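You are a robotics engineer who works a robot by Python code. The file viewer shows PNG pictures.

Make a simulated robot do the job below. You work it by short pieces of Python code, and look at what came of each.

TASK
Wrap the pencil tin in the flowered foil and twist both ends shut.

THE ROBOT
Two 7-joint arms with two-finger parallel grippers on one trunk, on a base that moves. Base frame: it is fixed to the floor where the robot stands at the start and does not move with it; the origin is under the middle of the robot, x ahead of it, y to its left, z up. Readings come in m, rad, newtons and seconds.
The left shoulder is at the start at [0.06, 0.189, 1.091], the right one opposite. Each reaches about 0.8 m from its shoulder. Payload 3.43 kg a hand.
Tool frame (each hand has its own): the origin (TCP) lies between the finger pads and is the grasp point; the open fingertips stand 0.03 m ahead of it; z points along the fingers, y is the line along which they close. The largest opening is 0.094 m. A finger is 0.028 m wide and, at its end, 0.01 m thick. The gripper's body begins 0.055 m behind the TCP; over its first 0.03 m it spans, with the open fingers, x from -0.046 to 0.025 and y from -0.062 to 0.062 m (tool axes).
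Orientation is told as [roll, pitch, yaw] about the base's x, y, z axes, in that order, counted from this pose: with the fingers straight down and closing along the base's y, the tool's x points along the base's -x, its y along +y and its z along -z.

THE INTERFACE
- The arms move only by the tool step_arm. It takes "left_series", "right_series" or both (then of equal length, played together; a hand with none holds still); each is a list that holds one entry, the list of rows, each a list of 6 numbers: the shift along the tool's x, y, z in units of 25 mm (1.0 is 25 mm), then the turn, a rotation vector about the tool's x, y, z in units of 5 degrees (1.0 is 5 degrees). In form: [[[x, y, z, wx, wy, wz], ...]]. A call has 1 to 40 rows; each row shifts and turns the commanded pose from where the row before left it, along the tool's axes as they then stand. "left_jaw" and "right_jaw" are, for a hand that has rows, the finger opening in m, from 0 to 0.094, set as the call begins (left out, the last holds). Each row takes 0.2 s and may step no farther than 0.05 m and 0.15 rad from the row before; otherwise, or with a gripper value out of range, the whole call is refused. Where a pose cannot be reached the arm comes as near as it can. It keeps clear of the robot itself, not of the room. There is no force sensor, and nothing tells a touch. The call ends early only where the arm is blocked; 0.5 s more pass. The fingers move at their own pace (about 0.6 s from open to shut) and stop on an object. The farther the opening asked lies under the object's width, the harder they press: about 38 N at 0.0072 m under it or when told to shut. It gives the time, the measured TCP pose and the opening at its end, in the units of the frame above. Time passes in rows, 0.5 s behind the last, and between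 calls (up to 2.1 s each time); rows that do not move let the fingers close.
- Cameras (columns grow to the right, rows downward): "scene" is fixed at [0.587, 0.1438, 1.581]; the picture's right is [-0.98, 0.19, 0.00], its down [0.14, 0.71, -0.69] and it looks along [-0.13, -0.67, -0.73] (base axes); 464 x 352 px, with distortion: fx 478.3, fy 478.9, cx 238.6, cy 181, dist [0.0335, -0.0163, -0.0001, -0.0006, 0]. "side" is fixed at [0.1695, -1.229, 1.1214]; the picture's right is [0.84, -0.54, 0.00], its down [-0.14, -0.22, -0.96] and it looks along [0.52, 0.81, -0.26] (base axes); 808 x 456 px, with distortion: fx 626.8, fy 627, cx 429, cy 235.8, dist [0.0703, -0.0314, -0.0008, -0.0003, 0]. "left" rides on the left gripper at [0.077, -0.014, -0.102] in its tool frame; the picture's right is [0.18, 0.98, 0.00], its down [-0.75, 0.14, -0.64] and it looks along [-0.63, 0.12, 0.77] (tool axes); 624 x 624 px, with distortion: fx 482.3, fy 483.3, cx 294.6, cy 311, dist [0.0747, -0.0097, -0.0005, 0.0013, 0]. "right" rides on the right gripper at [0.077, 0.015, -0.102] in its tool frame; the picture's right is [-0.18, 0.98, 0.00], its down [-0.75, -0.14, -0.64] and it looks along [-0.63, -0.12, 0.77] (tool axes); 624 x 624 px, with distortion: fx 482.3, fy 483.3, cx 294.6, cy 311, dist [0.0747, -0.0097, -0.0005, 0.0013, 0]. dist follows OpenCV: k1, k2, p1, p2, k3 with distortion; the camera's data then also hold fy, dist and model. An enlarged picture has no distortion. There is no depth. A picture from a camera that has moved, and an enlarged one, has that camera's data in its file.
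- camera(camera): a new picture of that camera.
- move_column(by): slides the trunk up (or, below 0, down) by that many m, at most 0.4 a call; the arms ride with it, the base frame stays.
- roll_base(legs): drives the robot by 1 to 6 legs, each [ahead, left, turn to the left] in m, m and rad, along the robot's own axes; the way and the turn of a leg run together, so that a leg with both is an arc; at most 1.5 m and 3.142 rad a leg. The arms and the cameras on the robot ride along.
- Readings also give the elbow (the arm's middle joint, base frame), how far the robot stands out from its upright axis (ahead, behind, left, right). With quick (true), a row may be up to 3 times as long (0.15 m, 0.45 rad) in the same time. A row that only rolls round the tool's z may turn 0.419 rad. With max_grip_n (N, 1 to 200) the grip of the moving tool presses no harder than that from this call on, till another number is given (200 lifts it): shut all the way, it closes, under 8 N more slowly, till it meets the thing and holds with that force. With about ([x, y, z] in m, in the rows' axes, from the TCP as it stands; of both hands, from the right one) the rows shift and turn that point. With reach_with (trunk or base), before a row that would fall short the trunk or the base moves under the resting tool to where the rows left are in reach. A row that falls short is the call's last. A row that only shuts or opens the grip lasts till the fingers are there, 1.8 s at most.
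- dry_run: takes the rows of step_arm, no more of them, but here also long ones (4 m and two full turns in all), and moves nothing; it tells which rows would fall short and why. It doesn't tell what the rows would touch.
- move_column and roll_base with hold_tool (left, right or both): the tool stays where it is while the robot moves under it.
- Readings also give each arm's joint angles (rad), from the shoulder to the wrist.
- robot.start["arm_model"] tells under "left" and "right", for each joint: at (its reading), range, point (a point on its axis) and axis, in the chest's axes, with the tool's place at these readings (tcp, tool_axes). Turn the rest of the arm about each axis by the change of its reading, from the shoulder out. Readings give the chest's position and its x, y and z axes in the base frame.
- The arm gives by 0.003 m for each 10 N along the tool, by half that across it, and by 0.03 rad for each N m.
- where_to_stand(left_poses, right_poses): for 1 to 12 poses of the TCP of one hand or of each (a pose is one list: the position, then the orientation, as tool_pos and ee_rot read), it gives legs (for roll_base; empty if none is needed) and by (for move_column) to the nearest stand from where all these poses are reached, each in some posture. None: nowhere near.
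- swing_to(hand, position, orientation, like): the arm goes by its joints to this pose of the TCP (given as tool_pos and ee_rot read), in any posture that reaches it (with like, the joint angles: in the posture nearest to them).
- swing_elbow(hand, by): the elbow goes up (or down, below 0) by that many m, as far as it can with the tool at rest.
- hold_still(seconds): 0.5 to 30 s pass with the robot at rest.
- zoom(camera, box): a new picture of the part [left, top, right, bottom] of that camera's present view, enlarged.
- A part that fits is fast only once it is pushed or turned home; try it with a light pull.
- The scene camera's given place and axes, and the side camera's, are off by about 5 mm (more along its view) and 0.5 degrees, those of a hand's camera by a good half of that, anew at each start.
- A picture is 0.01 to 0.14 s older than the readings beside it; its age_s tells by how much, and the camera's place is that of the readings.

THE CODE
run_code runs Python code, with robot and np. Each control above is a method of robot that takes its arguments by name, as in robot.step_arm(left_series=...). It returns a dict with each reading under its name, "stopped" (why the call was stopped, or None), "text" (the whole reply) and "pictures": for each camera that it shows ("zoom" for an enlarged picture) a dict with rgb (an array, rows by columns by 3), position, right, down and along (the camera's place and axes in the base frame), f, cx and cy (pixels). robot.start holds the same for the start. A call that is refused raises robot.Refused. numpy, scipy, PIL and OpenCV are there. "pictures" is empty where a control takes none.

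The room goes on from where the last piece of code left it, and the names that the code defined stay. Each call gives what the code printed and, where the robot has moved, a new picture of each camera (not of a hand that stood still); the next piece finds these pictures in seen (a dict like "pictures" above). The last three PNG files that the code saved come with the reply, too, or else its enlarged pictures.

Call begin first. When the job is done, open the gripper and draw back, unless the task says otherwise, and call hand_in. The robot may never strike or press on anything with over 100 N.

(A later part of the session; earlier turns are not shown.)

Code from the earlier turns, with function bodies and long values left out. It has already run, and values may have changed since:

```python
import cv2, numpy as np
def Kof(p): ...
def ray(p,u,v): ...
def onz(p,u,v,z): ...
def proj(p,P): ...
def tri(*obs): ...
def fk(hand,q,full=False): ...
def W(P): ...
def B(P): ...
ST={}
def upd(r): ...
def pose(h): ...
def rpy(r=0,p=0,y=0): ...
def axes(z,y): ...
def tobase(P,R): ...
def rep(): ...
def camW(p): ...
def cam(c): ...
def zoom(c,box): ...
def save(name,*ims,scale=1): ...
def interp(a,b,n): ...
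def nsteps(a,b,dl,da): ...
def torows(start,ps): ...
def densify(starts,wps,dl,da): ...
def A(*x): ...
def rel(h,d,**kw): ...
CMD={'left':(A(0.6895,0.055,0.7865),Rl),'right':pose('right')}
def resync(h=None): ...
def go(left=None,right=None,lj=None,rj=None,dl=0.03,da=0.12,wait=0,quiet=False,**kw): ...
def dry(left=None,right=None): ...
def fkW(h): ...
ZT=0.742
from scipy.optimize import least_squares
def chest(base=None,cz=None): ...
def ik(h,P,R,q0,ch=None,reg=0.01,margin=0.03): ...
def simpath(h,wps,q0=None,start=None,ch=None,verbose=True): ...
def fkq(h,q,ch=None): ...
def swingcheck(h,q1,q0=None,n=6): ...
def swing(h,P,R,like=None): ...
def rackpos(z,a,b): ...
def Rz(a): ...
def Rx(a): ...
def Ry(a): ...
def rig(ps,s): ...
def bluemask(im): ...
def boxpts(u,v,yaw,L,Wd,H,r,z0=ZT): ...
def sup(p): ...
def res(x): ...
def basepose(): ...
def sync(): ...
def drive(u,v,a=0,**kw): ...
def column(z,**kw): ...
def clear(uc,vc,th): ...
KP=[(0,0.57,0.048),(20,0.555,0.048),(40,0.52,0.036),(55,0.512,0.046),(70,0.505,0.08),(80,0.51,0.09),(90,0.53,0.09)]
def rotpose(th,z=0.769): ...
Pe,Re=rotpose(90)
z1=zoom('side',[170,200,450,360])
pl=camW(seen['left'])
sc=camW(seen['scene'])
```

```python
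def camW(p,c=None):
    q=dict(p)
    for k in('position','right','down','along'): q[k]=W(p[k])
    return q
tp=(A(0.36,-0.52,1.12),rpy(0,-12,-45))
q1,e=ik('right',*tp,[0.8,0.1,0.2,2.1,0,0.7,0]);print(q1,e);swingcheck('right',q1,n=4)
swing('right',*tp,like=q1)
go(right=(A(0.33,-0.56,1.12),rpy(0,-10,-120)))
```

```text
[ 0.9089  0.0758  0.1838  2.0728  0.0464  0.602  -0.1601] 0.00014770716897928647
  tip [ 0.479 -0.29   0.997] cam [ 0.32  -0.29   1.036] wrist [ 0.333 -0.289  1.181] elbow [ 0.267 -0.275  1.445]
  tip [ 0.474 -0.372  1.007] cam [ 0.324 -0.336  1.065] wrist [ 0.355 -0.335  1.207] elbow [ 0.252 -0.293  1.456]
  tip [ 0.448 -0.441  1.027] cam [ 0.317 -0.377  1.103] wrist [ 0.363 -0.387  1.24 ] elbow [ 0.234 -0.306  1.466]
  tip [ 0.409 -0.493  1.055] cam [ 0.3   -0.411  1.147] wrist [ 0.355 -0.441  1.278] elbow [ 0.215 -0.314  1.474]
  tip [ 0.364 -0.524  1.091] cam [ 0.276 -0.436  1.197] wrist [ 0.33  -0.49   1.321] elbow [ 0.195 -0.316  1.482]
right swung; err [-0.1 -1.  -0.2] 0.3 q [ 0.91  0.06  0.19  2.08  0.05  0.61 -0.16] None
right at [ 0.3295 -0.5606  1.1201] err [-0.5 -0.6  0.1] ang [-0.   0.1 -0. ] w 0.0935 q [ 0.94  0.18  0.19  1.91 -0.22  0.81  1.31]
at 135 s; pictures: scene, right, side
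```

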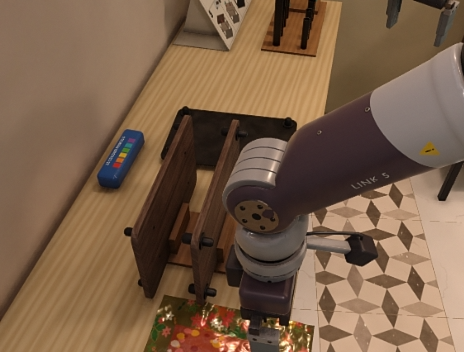

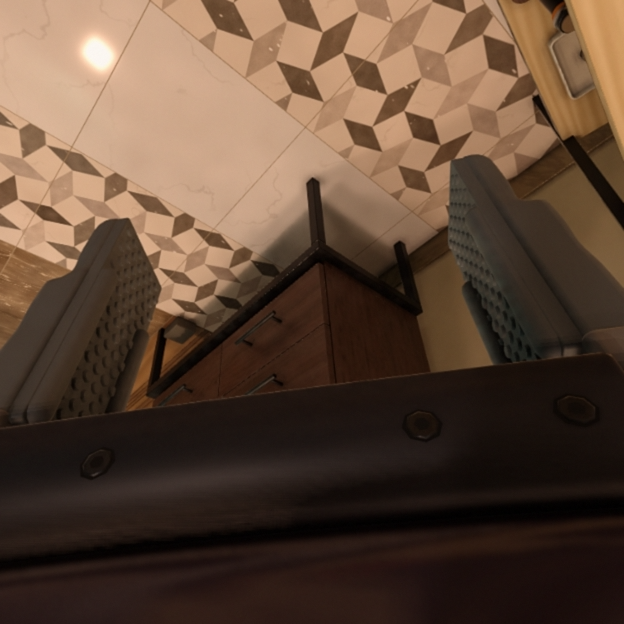

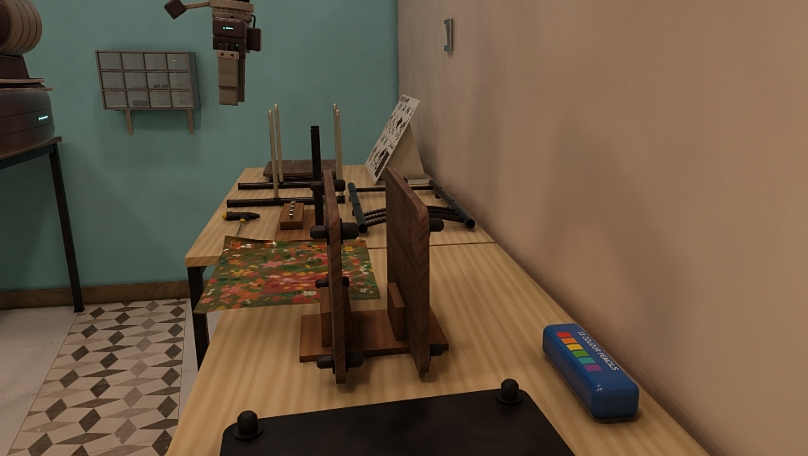

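```python
go(right=(A(0.42,-0.42,1.12),rpy(0,0,0)),left=(A(0.47,0.10,1.10),rpy(0,0,0)),quiet=True)
drive(0.07,-0.55);drive(0.07,-0.55,np.pi/2);drive(0.20,-0.55,np.pi/2);rep()
Rg=Ry(-15)@rpy(0,0,90)
wp=[(A(0.80,-0.47,1.05),Rg),(A(0.90,-0.43,0.90),Rg),(A(0.94,-0.405,0.778),Rg)]
for cz in(1.17,1.12,1.07): print(cz);simpath('right',wp,ch=chest(cz=cz))
```

```text
base [ 0.0741 -0.5391  0.007 ] None
base [ 0.0718 -0.5541  1.579 ] None
base [ 0.1932 -0.5471  1.581 ] None
left P [ 0.0312 -0.1623  1.0995] z [-0.005  0.004 -1.   ] y [-1.    -0.011  0.005] w 0.094 q [-0.08  0.1   0.28  1.95 -0.    0.82  0.09]
right P [ 0.5504 -0.2063  1.1194] z [-0.007 -0.002 -1.   ] y [-1.    -0.014  0.007] w 0.0935 q [ 0.55  0.1   0.18  1.98  0.    0.88 -0.55]
base W [ 0.1932 -0.5471] 1.581 chest z 1.171 out [0.434, 0.252, 0.258, 0.422] stopped None t 148.9
1.17
  [ 0.8  -0.47  1.05] q [ 1.54  0.31  0.28  1.87 -0.03  0.43 -1.5 ] err 0.0
  [ 0.9  -0.43  0.9 ] q [ 1.46  0.89  0.27  1.37 -0.09  0.35 -1.37] err 0.0
  [ 0.94  -0.405  0.778] q [ 1.42  1.38  0.17  0.93 -0.1   0.4  -1.32] err 0.0
1.12
  [ 0.8  -0.47  1.05] q [ 1.54  0.43 -0.16  2.06 -0.02  0.55 -1.51] err 0.0135
  [ 0.9  -0.43  0.9 ] q [ 1.46  0.96 -0.11  1.63 -0.08  0.4  -1.38] err 0.0
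  [ 0.94  -0.405  0.778] q [ 1.42  1.37 -0.12  1.24 -0.11  0.4  -1.32] err 0.0
1.07
  [ 0.8  -0.47  1.05] q [ 1.54  0.36 -0.19  1.98 -0.02  0.72 -1.52] err 0.0455
  [ 0.9  -0.43  0.9 ] q [ 1.46  0.86 -0.12  1.63 -0.06  0.51 -1.4 ] err 0.0
  [ 0.94  -0.405  0.778] q [ 1.42  1.23 -0.1   1.31 -0.1   0.44 -1.33] err 0.0
at 149 s; pictures: scene, right, left, side
```

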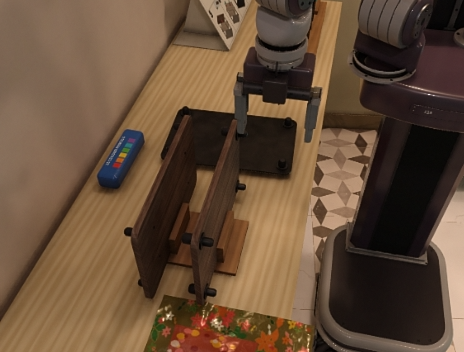

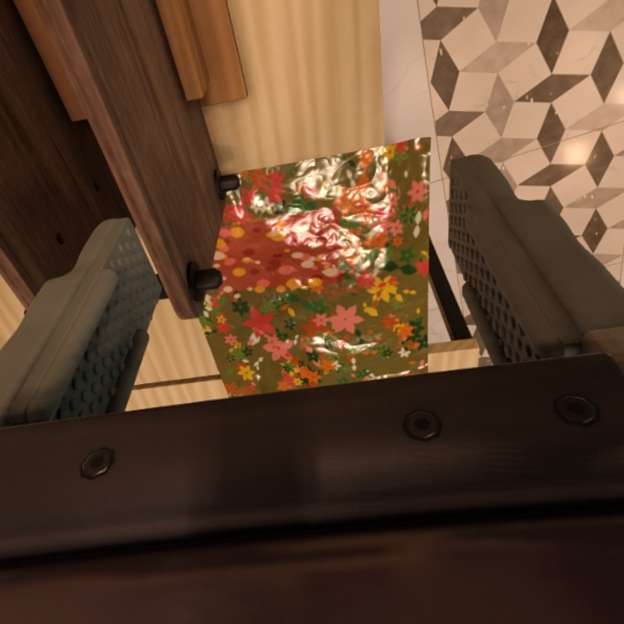

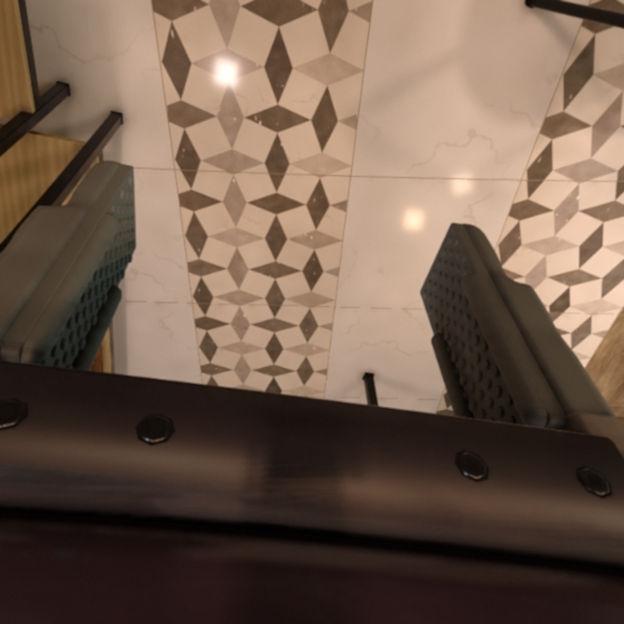

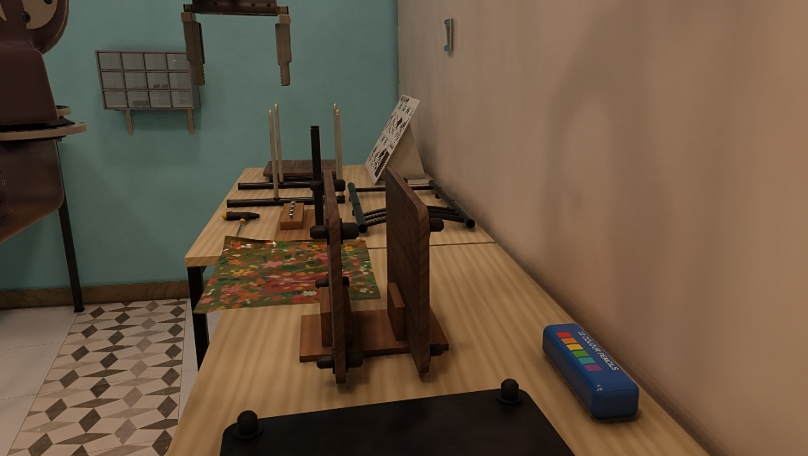

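```python
Rg=Ry(-12)@rpy(0,0,90)
wp=[(A(0.66,-0.42,1.10),rpy(0,0,90)),(A(0.82,-0.47,1.04),Rg),(A(0.91,-0.42,0.87),Rg)]
d=dry(right=wp+[(A(0.94,-0.405,0.776),Rg)])
go(right=wp,rj=0.072)
```

```text
every row is in reach
right at [ 0.9087 -0.4191  0.8715] err [-1.3  0.9  1.5] ang [-0.1  0.  -0. ] w 0.0719 q [ 1.44  1.02  0.26  1.21 -0.07  0.44 -1.37]
at 154 s; pictures: scene, right, side
```

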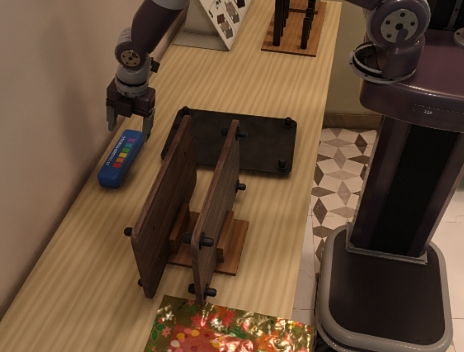

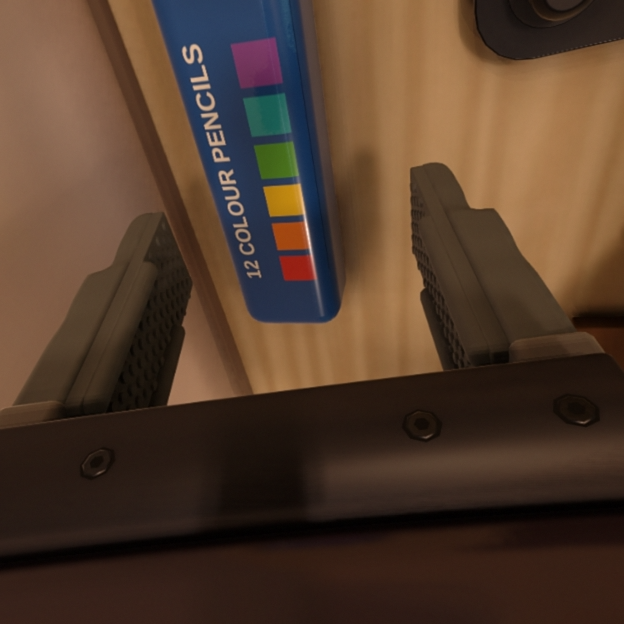

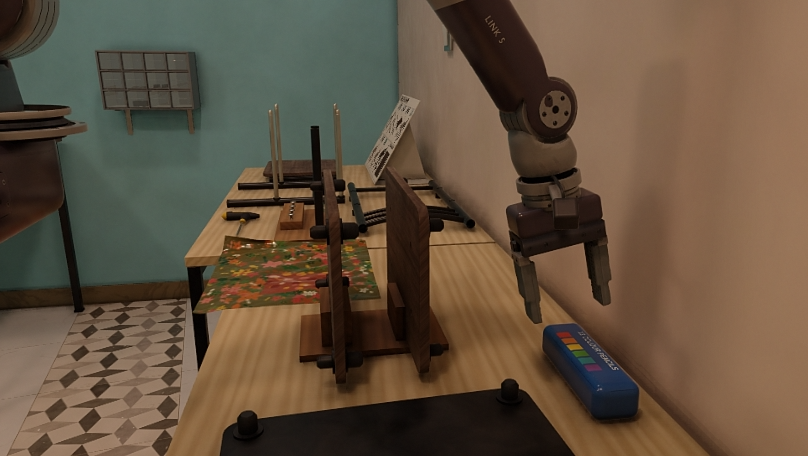

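```python
TL,TW,THt,TR=0.178,0.0526,0.0406,0.0102
def fittin(p,x0,z0=ZT,mask=None,show='a'):
    m=bluemask(p['rgb']) if mask is None else mask
    c=max(cv2.findContours(m.astype(np.uint8),cv2.RETR_EXTERNAL,cv2.CHAIN_APPROX_NONE)[0],key=len)[:,0].astype(float)
    H,Wd=m.shape;c=c[(c[:,0]>3)&(c[:,1]>3)&(c[:,0]<Wd-4)&(c[:,1]<H-4)][::6]
    def hull(x): return cv2.convexHull(proj(p,boxpts(*x,TL,TW,THt,TR,z0)).astype(np.float32))
    def res(x):
        h=hull(x);return np.array([cv2.pointPolygonTest(h,(float(a),float(b)),True) for a,b in c])
    f=least_squares(res,x0,loss='cauchy',f_scale=2,x_scale=[.01,.01,1],diff_step=None,jac=lambda x:np.stack([(res(x+d)-res(x-d))/(2*d.sum()) for d in np.diag([3e-4,3e-4,.1])],1))
    im=p['rgb'].copy();cv2.polylines(im,[hull(f.x).astype(np.int32)],True,(255,255,0),1);save(show,im)
    print('tin',f.x,'res',np.median(np.abs(f.fun)).round(1));return f.x
pr=camW(seen['right']);xt=fittin(pr,[0.944,-0.405,-0.8])
print('table back edge',onz(pr,112,0,ZT),onz(pr,252,390,ZT),'green/yellow',onz(pr,280,182,ZT+THt))
```

```text
tin [ 0.9464 -0.4115 -0.8647] res 1.0
table back edge [ 1.0065 -0.4751  0.742 ] [ 1.0091 -0.2194  0.742 ] green/yellow [ 0.9366 -0.4076  0.7826]
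at 154 s; pictures: a.png
```

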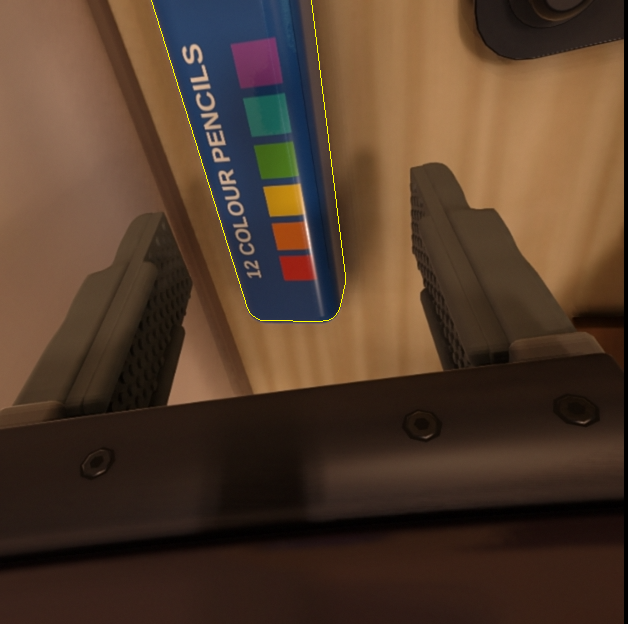

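```python
Rg=Rz(-0.8)@Ry(-10)@rpy(0,0,90)
wp=[(A(0.934,-0.408,0.835),Rg),(A(0.9425,-0.408,0.783),Rg)]
d=dry(right=wp)
if 'every row' not in d['text']: raise SystemExit
go(right=wp,dl=0.012)
go(right=CMD['right'],rj=0.0,max_grip_n=25,wait=6)
go(right=(A(0.925,-0.41,0.83),Rg),dl=0.012)
z1=zoom('side',[480,230,700,440]);save('a',z1)
```

```text
every row is in reach
right at [ 0.9436 -0.4064  0.7869] err [1.1 1.6 3.9] ang [-0.  -0.2  0.1] w 0.0719 q [ 1.43  1.43  0.13  0.82 -0.05  0.58 -1.37]
right at [ 0.9434 -0.4065  0.7867] err [0.9 1.5 3.7] ang [ 0.1 -0.3 -0.1] w 0.0001 q [ 1.43  1.42  0.14  0.82 -0.05  0.58 -1.37]
right at [ 0.9251 -0.41    0.8325] err [ 0.1 -0.   2.5] ang [ 0.1 -0.4 -0.1] w 0.0001 q [ 1.43  1.19  0.22  1.04 -0.06  0.51 -1.36]
at 162 s; pictures: scene, right, side, a.png
```

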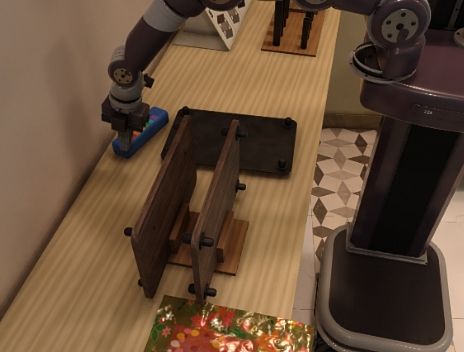

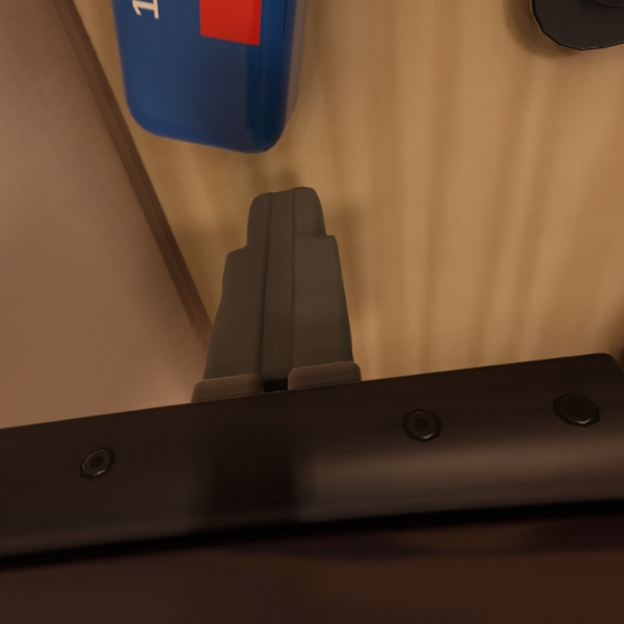

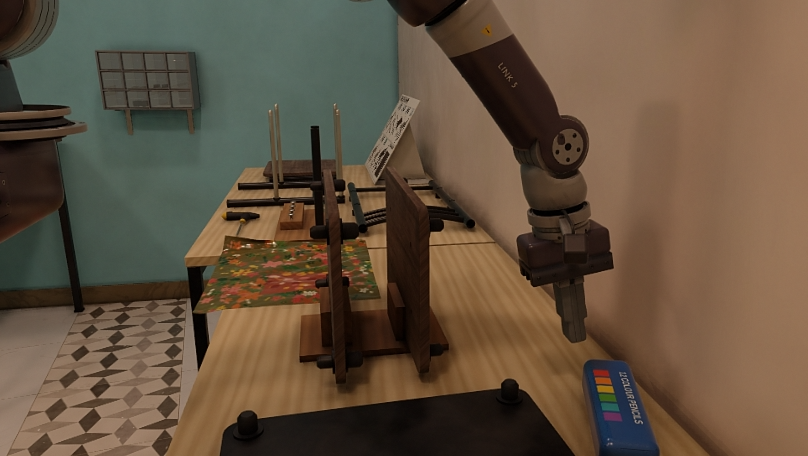

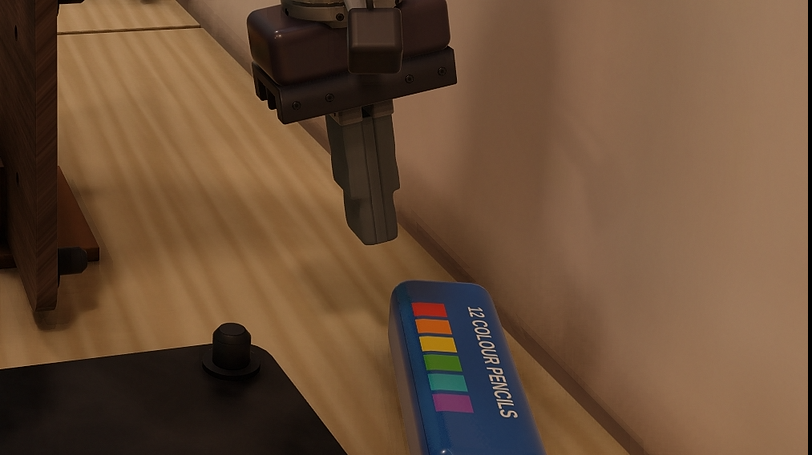

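```python
go(right=(A(0.90,-0.56,0.90),Rg),rj=0.08)
pr=camW(seen['right']);pr=cam('right');xt=fittin(pr,[0.925,-0.545,-12])
z2=zoom('scene',[90,85,190,175]);x2=fittin(z2,xt,show='b')
```

```text
right at [ 0.9008 -0.56    0.902 ] err [ 0.8 -0.   2. ] ang [ 0.1 -0.4 -0.1] w 0.0796 q [ 1.74  0.92  0.28  1.26  0.06  0.5  -1.76]
tin [  0.9365  -0.5106 -18.3922] res 1.4
tin [  0.9274  -0.5172 -18.1057] res 1.5
at 164 s; pictures: scene, right, side, a.png, b.png
```

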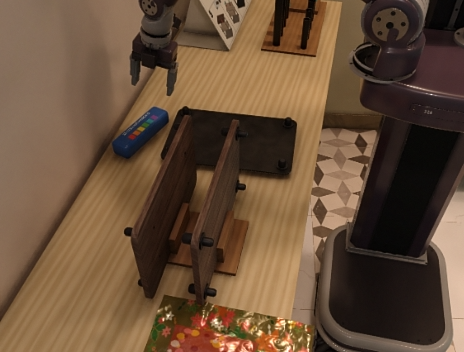

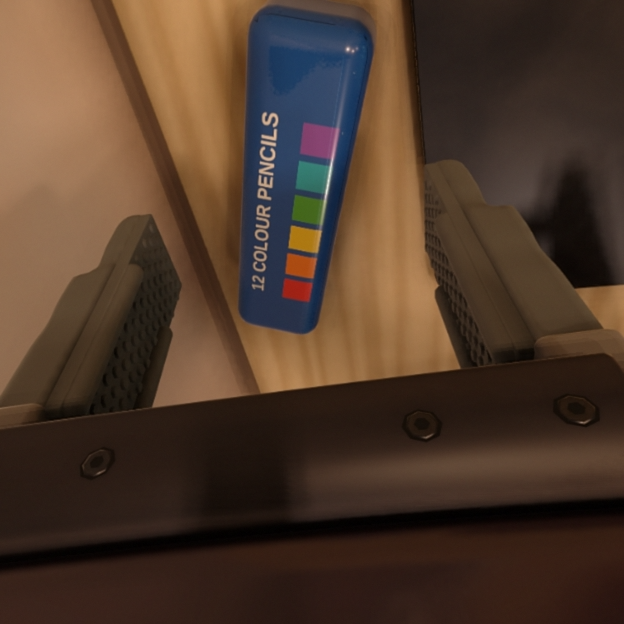

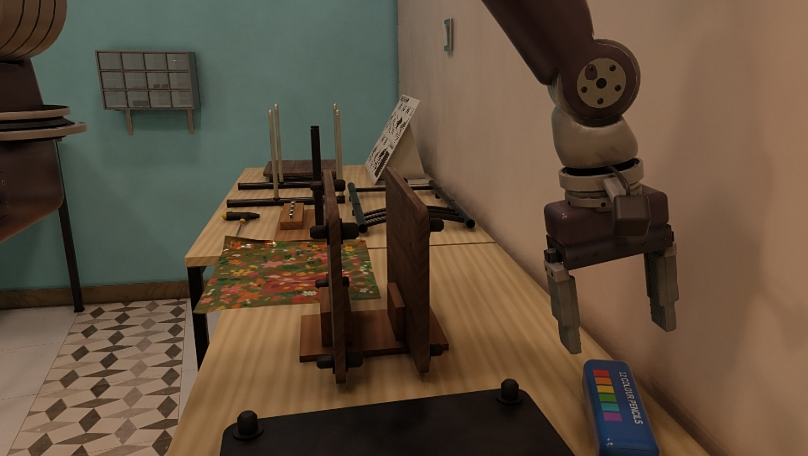

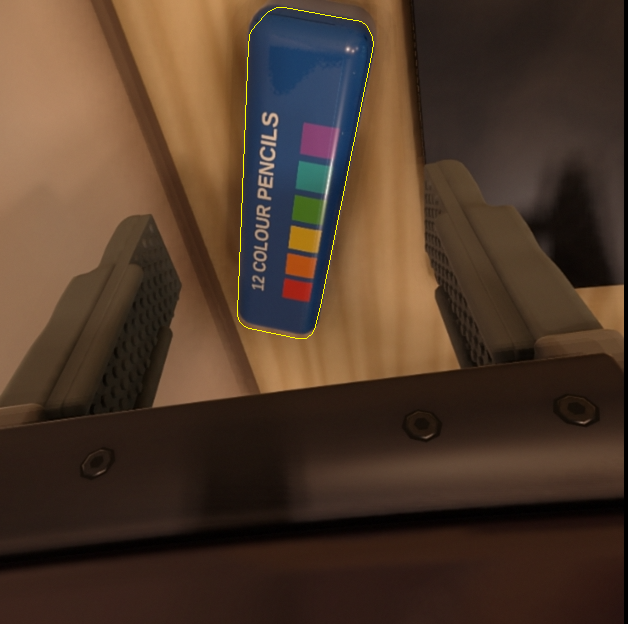

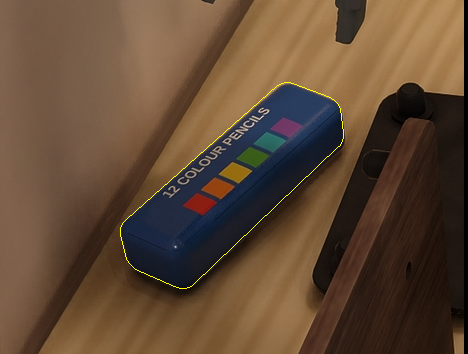

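```python
Rg=Rz(-18.3)@Ry(-5)@rpy(0,0,90)
c=A(0.9355,-0.513,0.777)+Rz(-18.3)@A(-0.0013,-0.008,0)
wp=[(c+A(-0.005,0,0.06),Rg),(c,Rg)]
d=dry(right=wp)
if 'every row' not in d['text']: column(1.11);d=dry(right=wp)
go(right=wp,rj=0.072,dl=0.012);print(fkW('right')[0])
ims=[cam('right')]
for w in(0.060,0.055):
    go(right=CMD['right'],rj=w,wait=2);ims.append(cam('right'))
save('a',*ims,scale=0.8)
```

```text
every row is in reach
right at [ 0.9318 -0.5185  0.7793] err [0.  1.7 2.3] ang [-0.  0.  0.] w 0.0718 q [ 1.63  1.45  0.13  0.78 -0.04  0.69 -1.28]
[ 0.9315 -0.5208  0.7811]
right at [ 0.9315 -0.5186  0.7793] err [-0.3  1.6  2.3] ang [-0.  0.  0.] w 0.0597 q [ 1.64  1.45  0.13  0.78 -0.04  0.69 -1.28]
right at [ 0.9314 -0.5186  0.7793] err [-0.4  1.5  2.3] ang [ 0.  -0.1  0.1] w 0.0578 q [ 1.64  1.45  0.13  0.78 -0.04  0.69 -1.28]
at 169 s; pictures: scene, right, side, a.png
```

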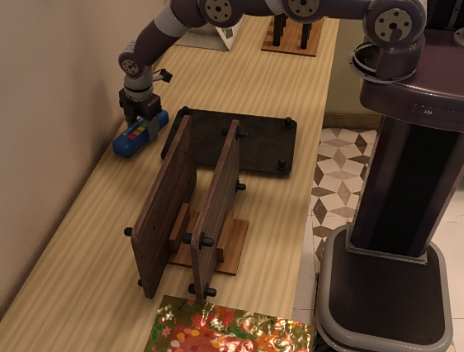

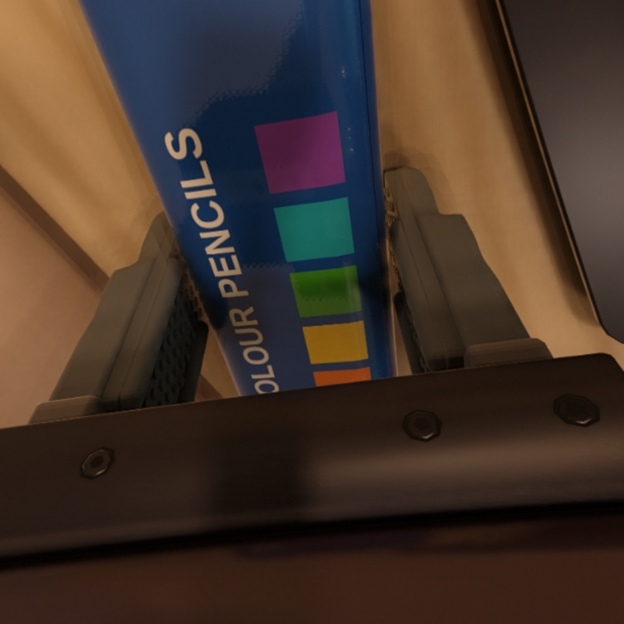

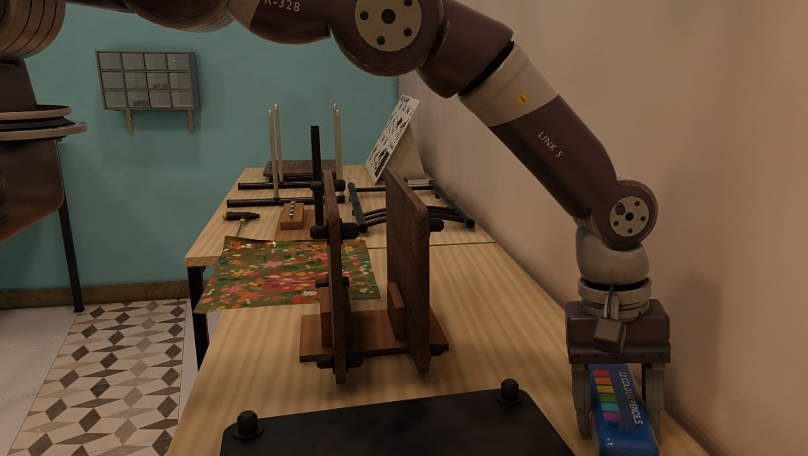

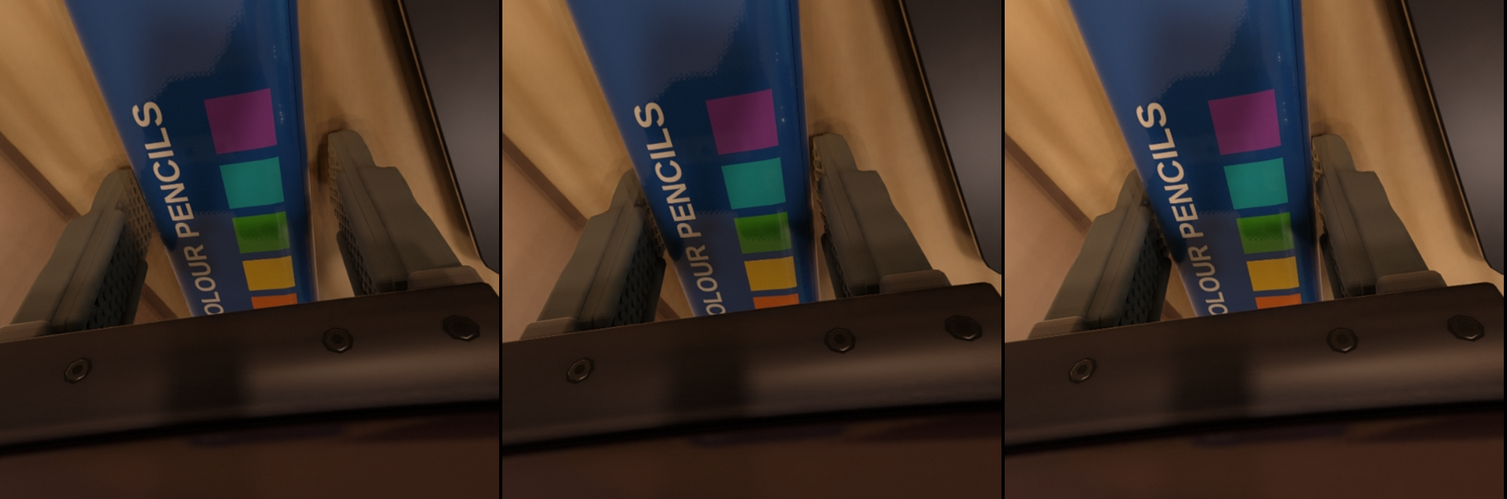

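```python
ims=[]
go(right=CMD['right'],rj=0.052,wait=3);ims.append(cam('right'))
go(right=(c+A(-0.004,0,0.015),Rg),dl=0.005);ims.append(cam('right'))
upd(robot.hold_still(seconds=2));ims.append(cam('right'));print(ST['right_gripper_width'])
save('a',*ims,scale=0.8)
```

```text
right at [ 0.9313 -0.5187  0.7792] err [-0.5  1.5  2.2] ang [-0.  -0.   0.1] w 0.0572 q [ 1.64  1.45  0.13  0.78 -0.04  0.69 -1.28]
right at [ 0.9284 -0.5189  0.7928] err [0.6 1.2 0.8] ang [-0.  -0.   0.1] w 0.0572 q [ 1.64  1.38  0.16  0.84 -0.04  0.67 -1.28]
0.0572
at 174 s; pictures: scene, right, side, a.png
```

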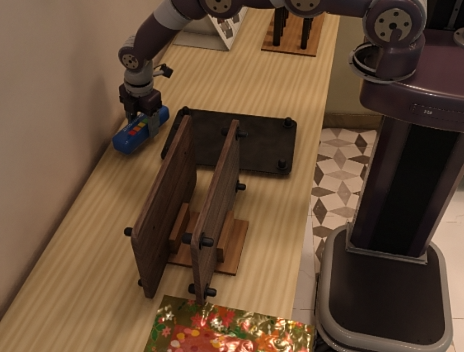

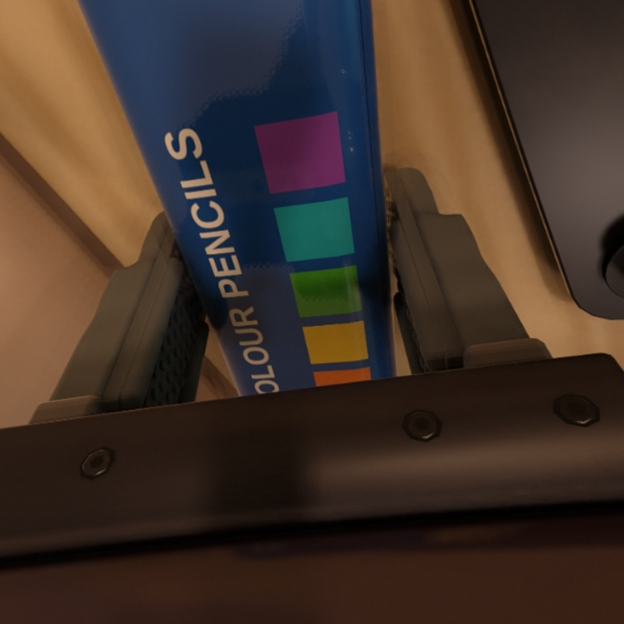

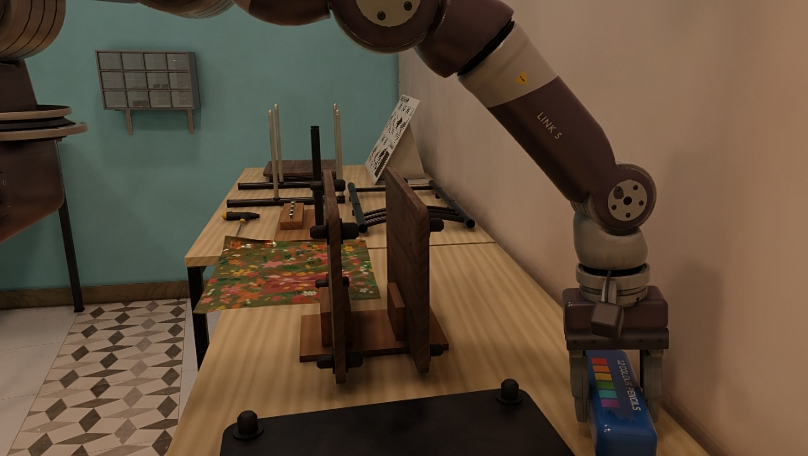

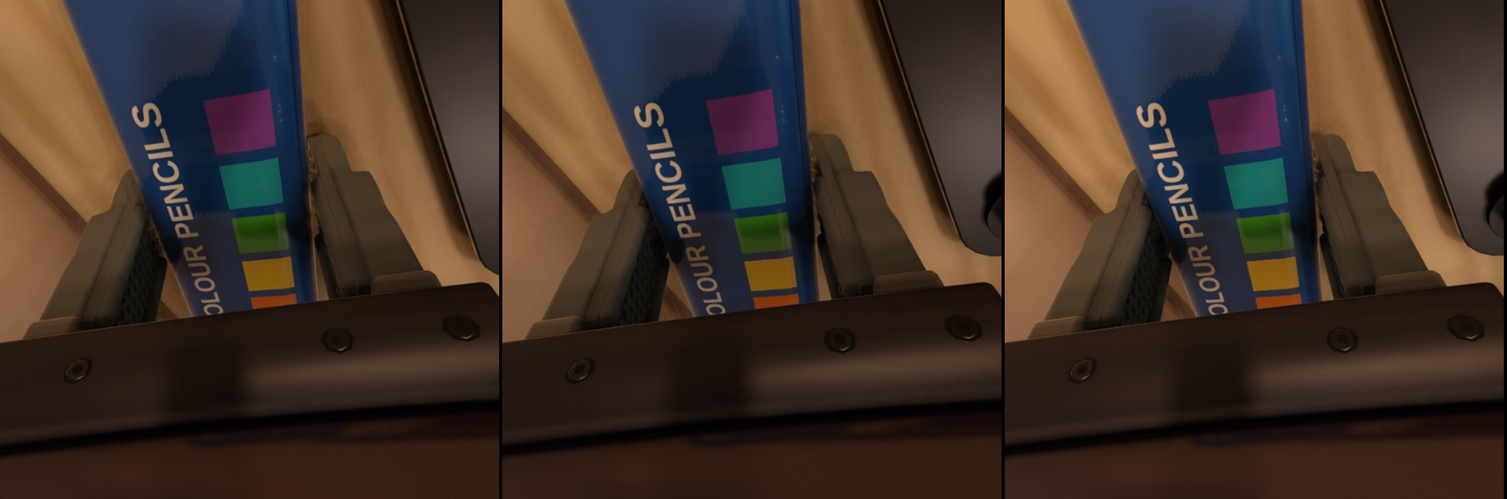

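```python
Rg=Ry(-5)@rpy(0,0,90)
wp=[(A(0.90,-0.52,0.88),Rz(-15)@Rg),(A(0.84,-0.50,1.04),Rz(-5)@Rg),(A(0.72,-0.30,1.05),Rg),(A(0.58,-0.16,1.05),Rg)]
d=dry(right=wp)
if 'every row' in d['text']:
    go(right=wp,dl=0.022)
    drive(0.185,-0.32,np.pi/2)
    go(right=(A(0.556,0.075,0.92),Rg),dl=0.02)
```

```text
every row is in reach
right at [ 0.577  -0.1604  1.0514] err [-3.  -0.4  1.4] ang [-0.1  0.  -0.1] w 0.0572 q [ 0.51  0.26  0.36  1.78 -0.12  0.7  -0.41]
base [ 0.1888 -0.3172  1.572 ] None
right at [0.5573 0.0762 0.9199] err [ 1.3  1.2 -0.1] ang [-0.2  0.1 -0.4] w 0.0572 q [ 0.45  0.51  0.53  1.7  -0.22  0.37 -0.25]
at 185 s; pictures: scene, right, left, side
```

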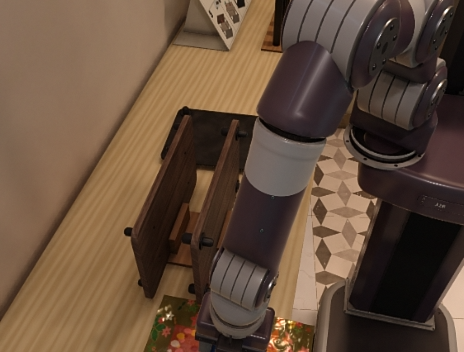

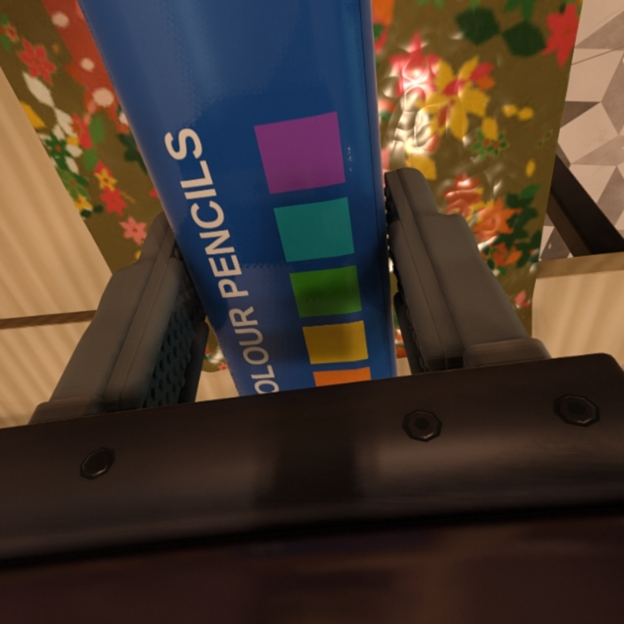

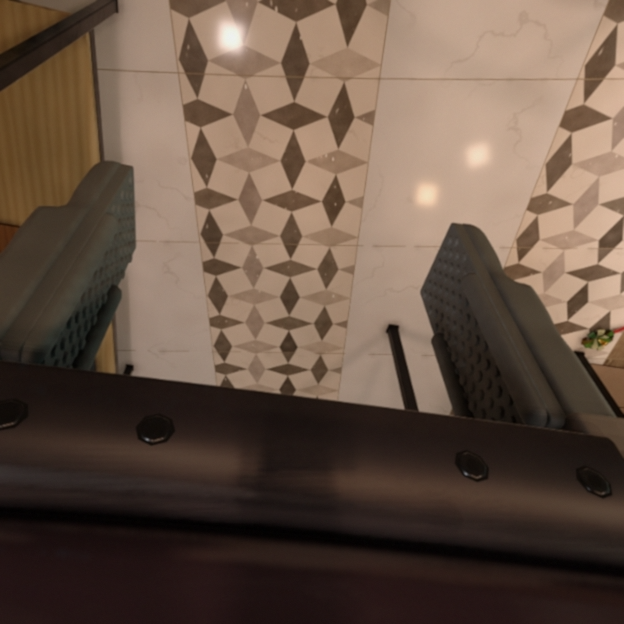

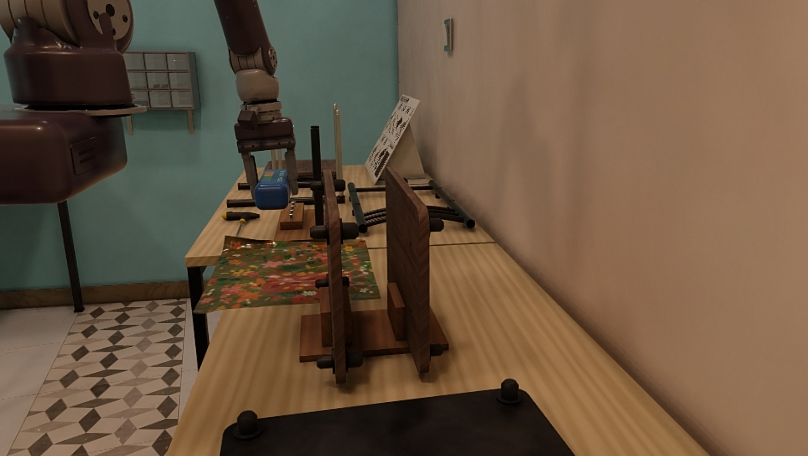

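```python
pr=camW(seen['right']);P,R=pose('right')
g=onz(pr,329,321,P[2]+0.003);print('green/yellow rel',g-P,'purple rel',onz(pr,301,152,P[2]+0.003)-P,'yellow',onz(pr,335,345,P[2]+0.003)-P)
print('near edge',onz(pr,583,5,0.738),onz(pr,541,250,0.742),'far edge',onz(pr,5,72,ZT),onz(pr,110,280,ZT),'+v edge',onz(pr,215,373,ZT+.003))
off=g[1]-P[1];off=float(np.clip(off,0.0,0.015))
tgt=A(0.556,0.098-off,0.7805)
go(right=[(tgt+A(0,0,0.03),Rg)],dl=0.02);print(fkW('right')[0])
go(right=[(tgt,Rg)],dl=0.006);print(fkW('right')[0])
z1=zoom('side',[170,200,450,360]);save('a',z1)
```

```text
green/yellow rel [-0.009   0.0082  0.003 ] purple rel [-0.01   -0.0379  0.003 ] yellow [-0.0093  0.0172  0.003 ]
near edge [0.4336 0.0662 0.738 ] [0.4346 0.1987 0.742 ] far edge [0.7268 0.0432 0.742 ] [0.7332 0.1839 0.742 ] +v edge [0.683  0.2883 0.745 ]
right at [0.5577 0.0924 0.8096] err [ 1.7  2.6 -0.9] ang [-0.1 -0.2  0.2] w 0.0572 q [ 0.44  0.82  0.61  1.44 -0.35  0.24 -0.1 ]
[0.5573 0.0918 0.811 ]
right at [0.5584 0.0927 0.7797] err [ 2.4  2.9 -0.8] ang [ 0.1 -0.2  0.2] w 0.0572 q [ 0.43  0.91  0.63  1.36 -0.39  0.22 -0.06]
[0.5568 0.0921 0.782 ]
at 188 s; pictures: scene, right, side, a.png
```

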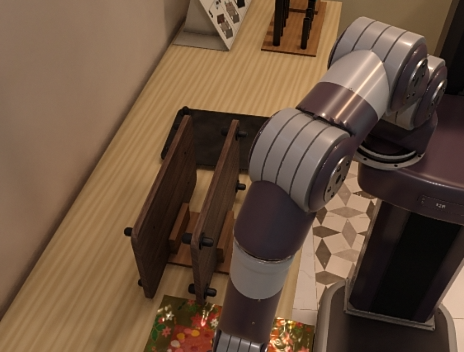

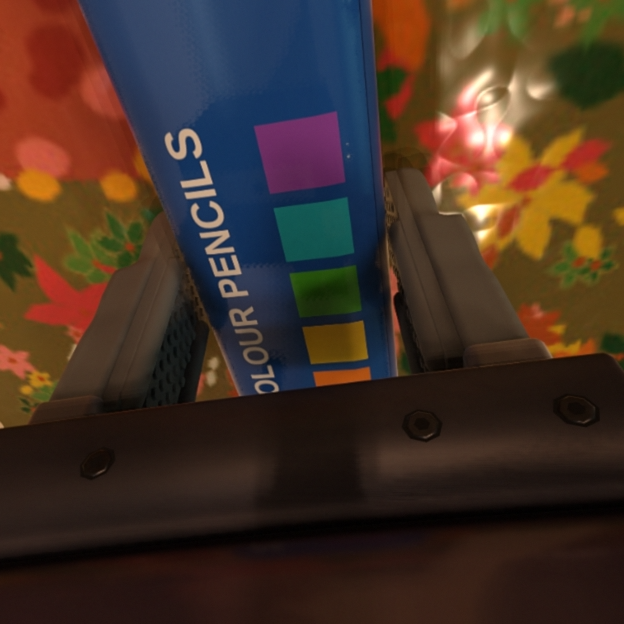

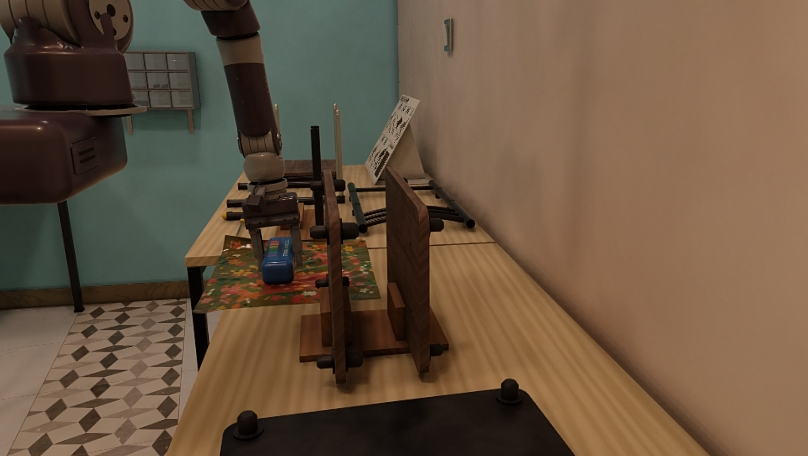

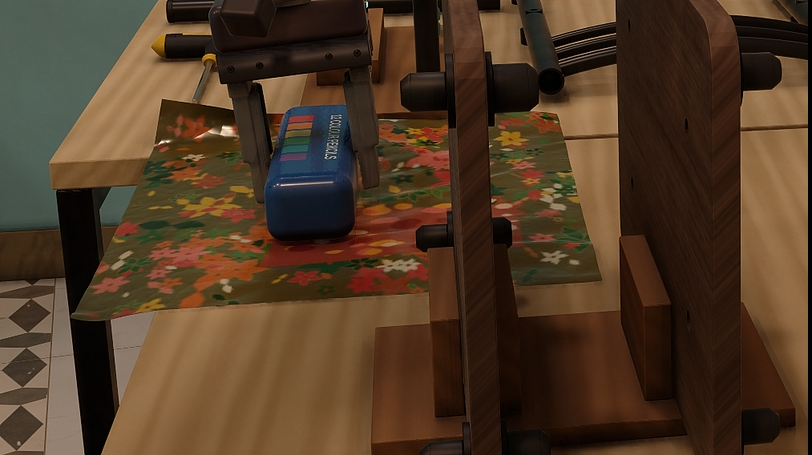

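```python
go(right=(tgt+A(0,0,-0.001),Rg),quiet=True)
go(right=CMD['right'],rj=0.078,wait=3,quiet=True)
go(right=[(tgt+A(-0.005,0,0.06),Rg),(A(0.56,0.0,1.04),rpy(0,0,90))],dl=0.025)
go(right=CMD['right'],rj=0.094,quiet=True)
pr=cam('right');xt=fittin(pr,[0.558,0.1,0],z0=ZT+0.001)
```

```text
right at [0.5593 0.0006 1.0387] err [-0.7  0.6 -1.3] ang [ 0.2 -0.2  0.1] w 0.0783 q [ 0.62  0.12  0.42  1.99  0.    0.6  -0.62]
tin [0.5587 0.1003 0.3118] res 0.8
at 194 s; pictures: scene, right, side, a.png
```

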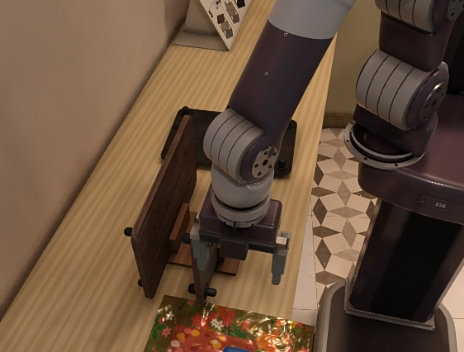

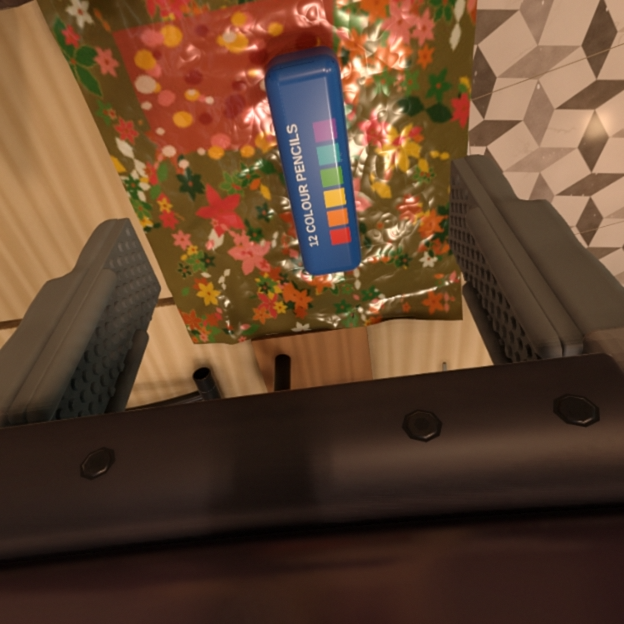

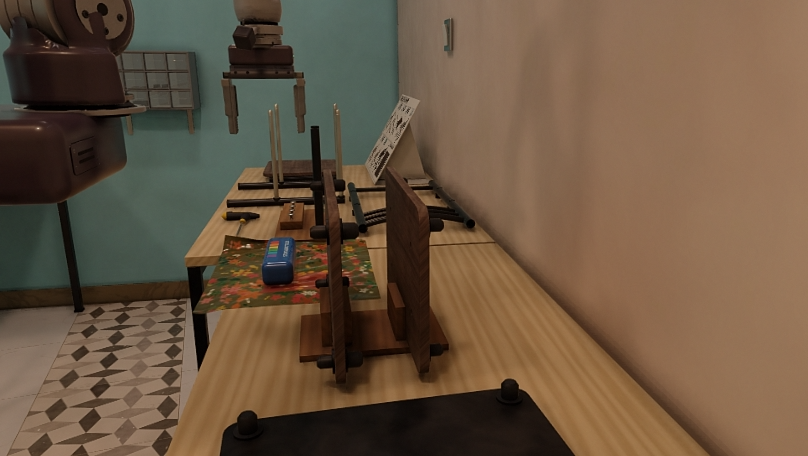

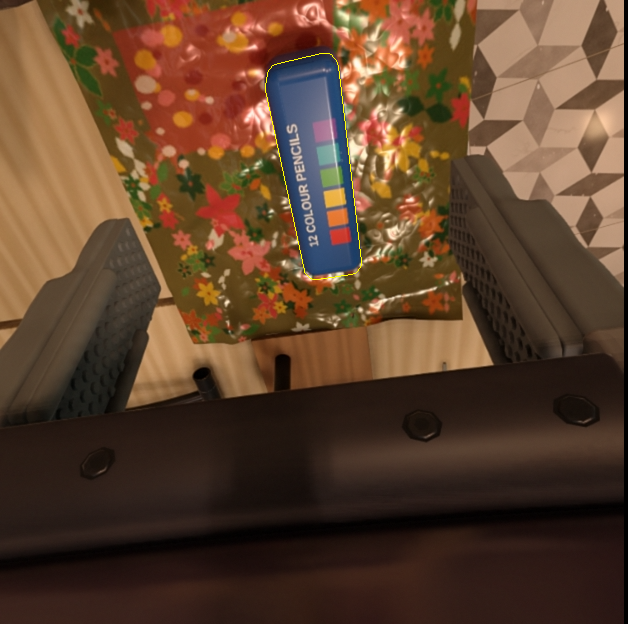

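```python
def flapR(h,th,beta=6):
    t=np.radians(th);b=np.radians(beta);d=A(np.cos(t),0,-np.sin(t));n=A(np.sin(t),0,np.cos(t))
    s=-1 if h=='left' else 1
    return axes(np.cos(b)*d+s*np.sin(b)*A(0,1,0),-s*n)
def tip(h,u,v,z,th,beta=6):
    R=flapR(h,th,beta);return (A(u,v,z)-0.03*R[:,2],R)
VG={'left':0.177,'right':0.023}
def foldpath(h,beta=6):
    v=VG[h];ps=[tip(h,0.42,v,0.752,25,beta),tip(h,0.458,v,0.739,25,beta)]
    for ph in range(10,91,10):
        uc=0.531-0.04*min(1,ph/30);a=np.radians(ph)
        ps.append(tip(h,uc-0.073*np.cos(a),v,0.743+0.073*np.sin(a),max(25,ph),beta))
    ps+=[tip(h,0.52,v,0.79,95,beta),tip(h,0.59,v,0.79,95,beta)]
    return ps
for bu,cz in((0.0,1.17),(0.04,1.17),(0.0,1.10),(-0.04,1.12)):
  for beta in(6,10):
    print('base',bu,cz,'beta',beta);ch=chest((bu,0.10,0),cz)
    ps=foldpath('left',beta);q,e=ik('left',*ps[0],[-0.5,1.0,0.8,2.0,0,-1.3,-1.3],ch)
    out=[q.round(2).tolist()];cur=ps[0];w=e;J=[]
    for p in ps[1:]:
        q,e=simpath('left',[p],q0=q,start=cur,ch=ch,verbose=False);cur=p;w=max(w,e);J.append((round(q[4],1),round(q[5],1)))
    print('  ',out,[tuple(map(float,j)) for j in J],round(w,4))
```

```text
base 0.0 1.17 beta 6
   [[-0.53, 1.3, 0.8, 1.55, 0.38, -1.6, -1.33]] [(0.3, -1.5), (0.3, -1.5), (0.3, -1.6), (0.3, -1.5), (0.2, -1.2), (0.2, -0.9), (0.1, -0.6), (-0.0, -0.3), (-2.1, -0.1), (-2.8, -0.4), (-2.8, -0.6), (-2.8, -0.8)] 0.0338
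base 0.0 1.17 beta 10
   [[-0.44, 1.3, 0.81, 1.55, 0.23, -1.65, -1.37]] [(0.2, -1.5), (0.2, -1.6), (0.2, -1.6), (0.2, -1.5), (0.1, -1.3), (0.0, -1.0), (-0.1, -0.6), (-0.3, -0.3), (-1.6, -0.1), (-2.7, -0.4), (-2.8, -0.6), (-2.8, -0.9)] 0.0175
base 0.04 1.17 beta 6
   [[-0.68, 1.31, 0.86, 1.58, 0.51, -1.66, -1.21]] [(0.4, -1.6), (0.4, -1.6), (0.5, -1.7), (0.4, -1.6), (0.3, -1.4), (0.2, -1.1), (0.1, -0.7), (0.0, -0.4), (-0.6, -0.1), (-2.8, -0.3), (-2.8, -0.5), (-2.8, -0.7)] 0.0234
base 0.04 1.17 beta 10
   [[-0.57, 1.32, 0.88, 1.57, 0.35, -1.73, -1.27]] [(0.2, -1.6), (0.3, -1.7), (0.3, -1.7), (0.3, -1.6), (0.2, -1.4), (0.1, -1.1), (-0.0, -0.8), (-0.2, -0.4), (-0.9, -0.2), (-2.5, -0.3), (-2.7, -0.5), (-2.8, -0.7)] 0.0065
base 0.0 1.1 beta 6
   [[-0.53, 1.04, 0.82, 1.81, 0.38, -1.63, -1.32]] [(0.3, -1.5), (0.3, -1.6), (0.3, -1.6), (0.3, -1.5), (0.2, -1.2), (0.2, -0.9), (0.1, -0.5), (-0.1, -0.1), (-2.8, -0.2), (-2.8, -0.5), (-2.8, -0.7), (-2.8, -0.9)] 0.0359
base 0.0 1.1 beta 10
   [[-0.44, 1.05, 0.83, 1.81, 0.23, -1.67, -1.36]] [(0.2, -1.6), (0.2, -1.6), (0.2, -1.6), (0.2, -1.5), (0.1, -1.2), (0.0, -0.9), (-0.1, -0.5), (-0.5, -0.2), (-2.4, -0.2), (-2.8, -0.5), (-2.8, -0.7), (-2.8, -0.9)] 0.0192
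base -0.04 1.12 beta 6
   [[-0.44, 1.11, 0.75, 1.69, 0.29, -1.53, -1.4]] [(0.2, -1.4), (0.3, -1.5), (0.3, -1.5), (0.2, -1.4), (0.2, -1.1), (0.1, -0.8), (0.1, -0.4), (-0.3, -0.1), (-2.8, -0.2), (-2.8, -0.6), (-2.8, -0.7), (-2.8, -1.0)] 0.0457
base -0.04 1.12 beta 10
   [[-0.36, 1.11, 0.76, 1.69, 0.15, -1.56, -1.42]] [(0.1, -1.4), (0.1, -1.5), (0.1, -1.5), (0.1, -1.4), (0.1, -1.1), (-0.0, -0.8), (-0.1, -0.4), (-0.7, -0.2), (-2.6, -0.3), (-2.8, -0.6), (-2.8, -0.8), (-2.8, -1.1)] 0.0295
at 194 s; pictures: none, as the robot has not moved
```

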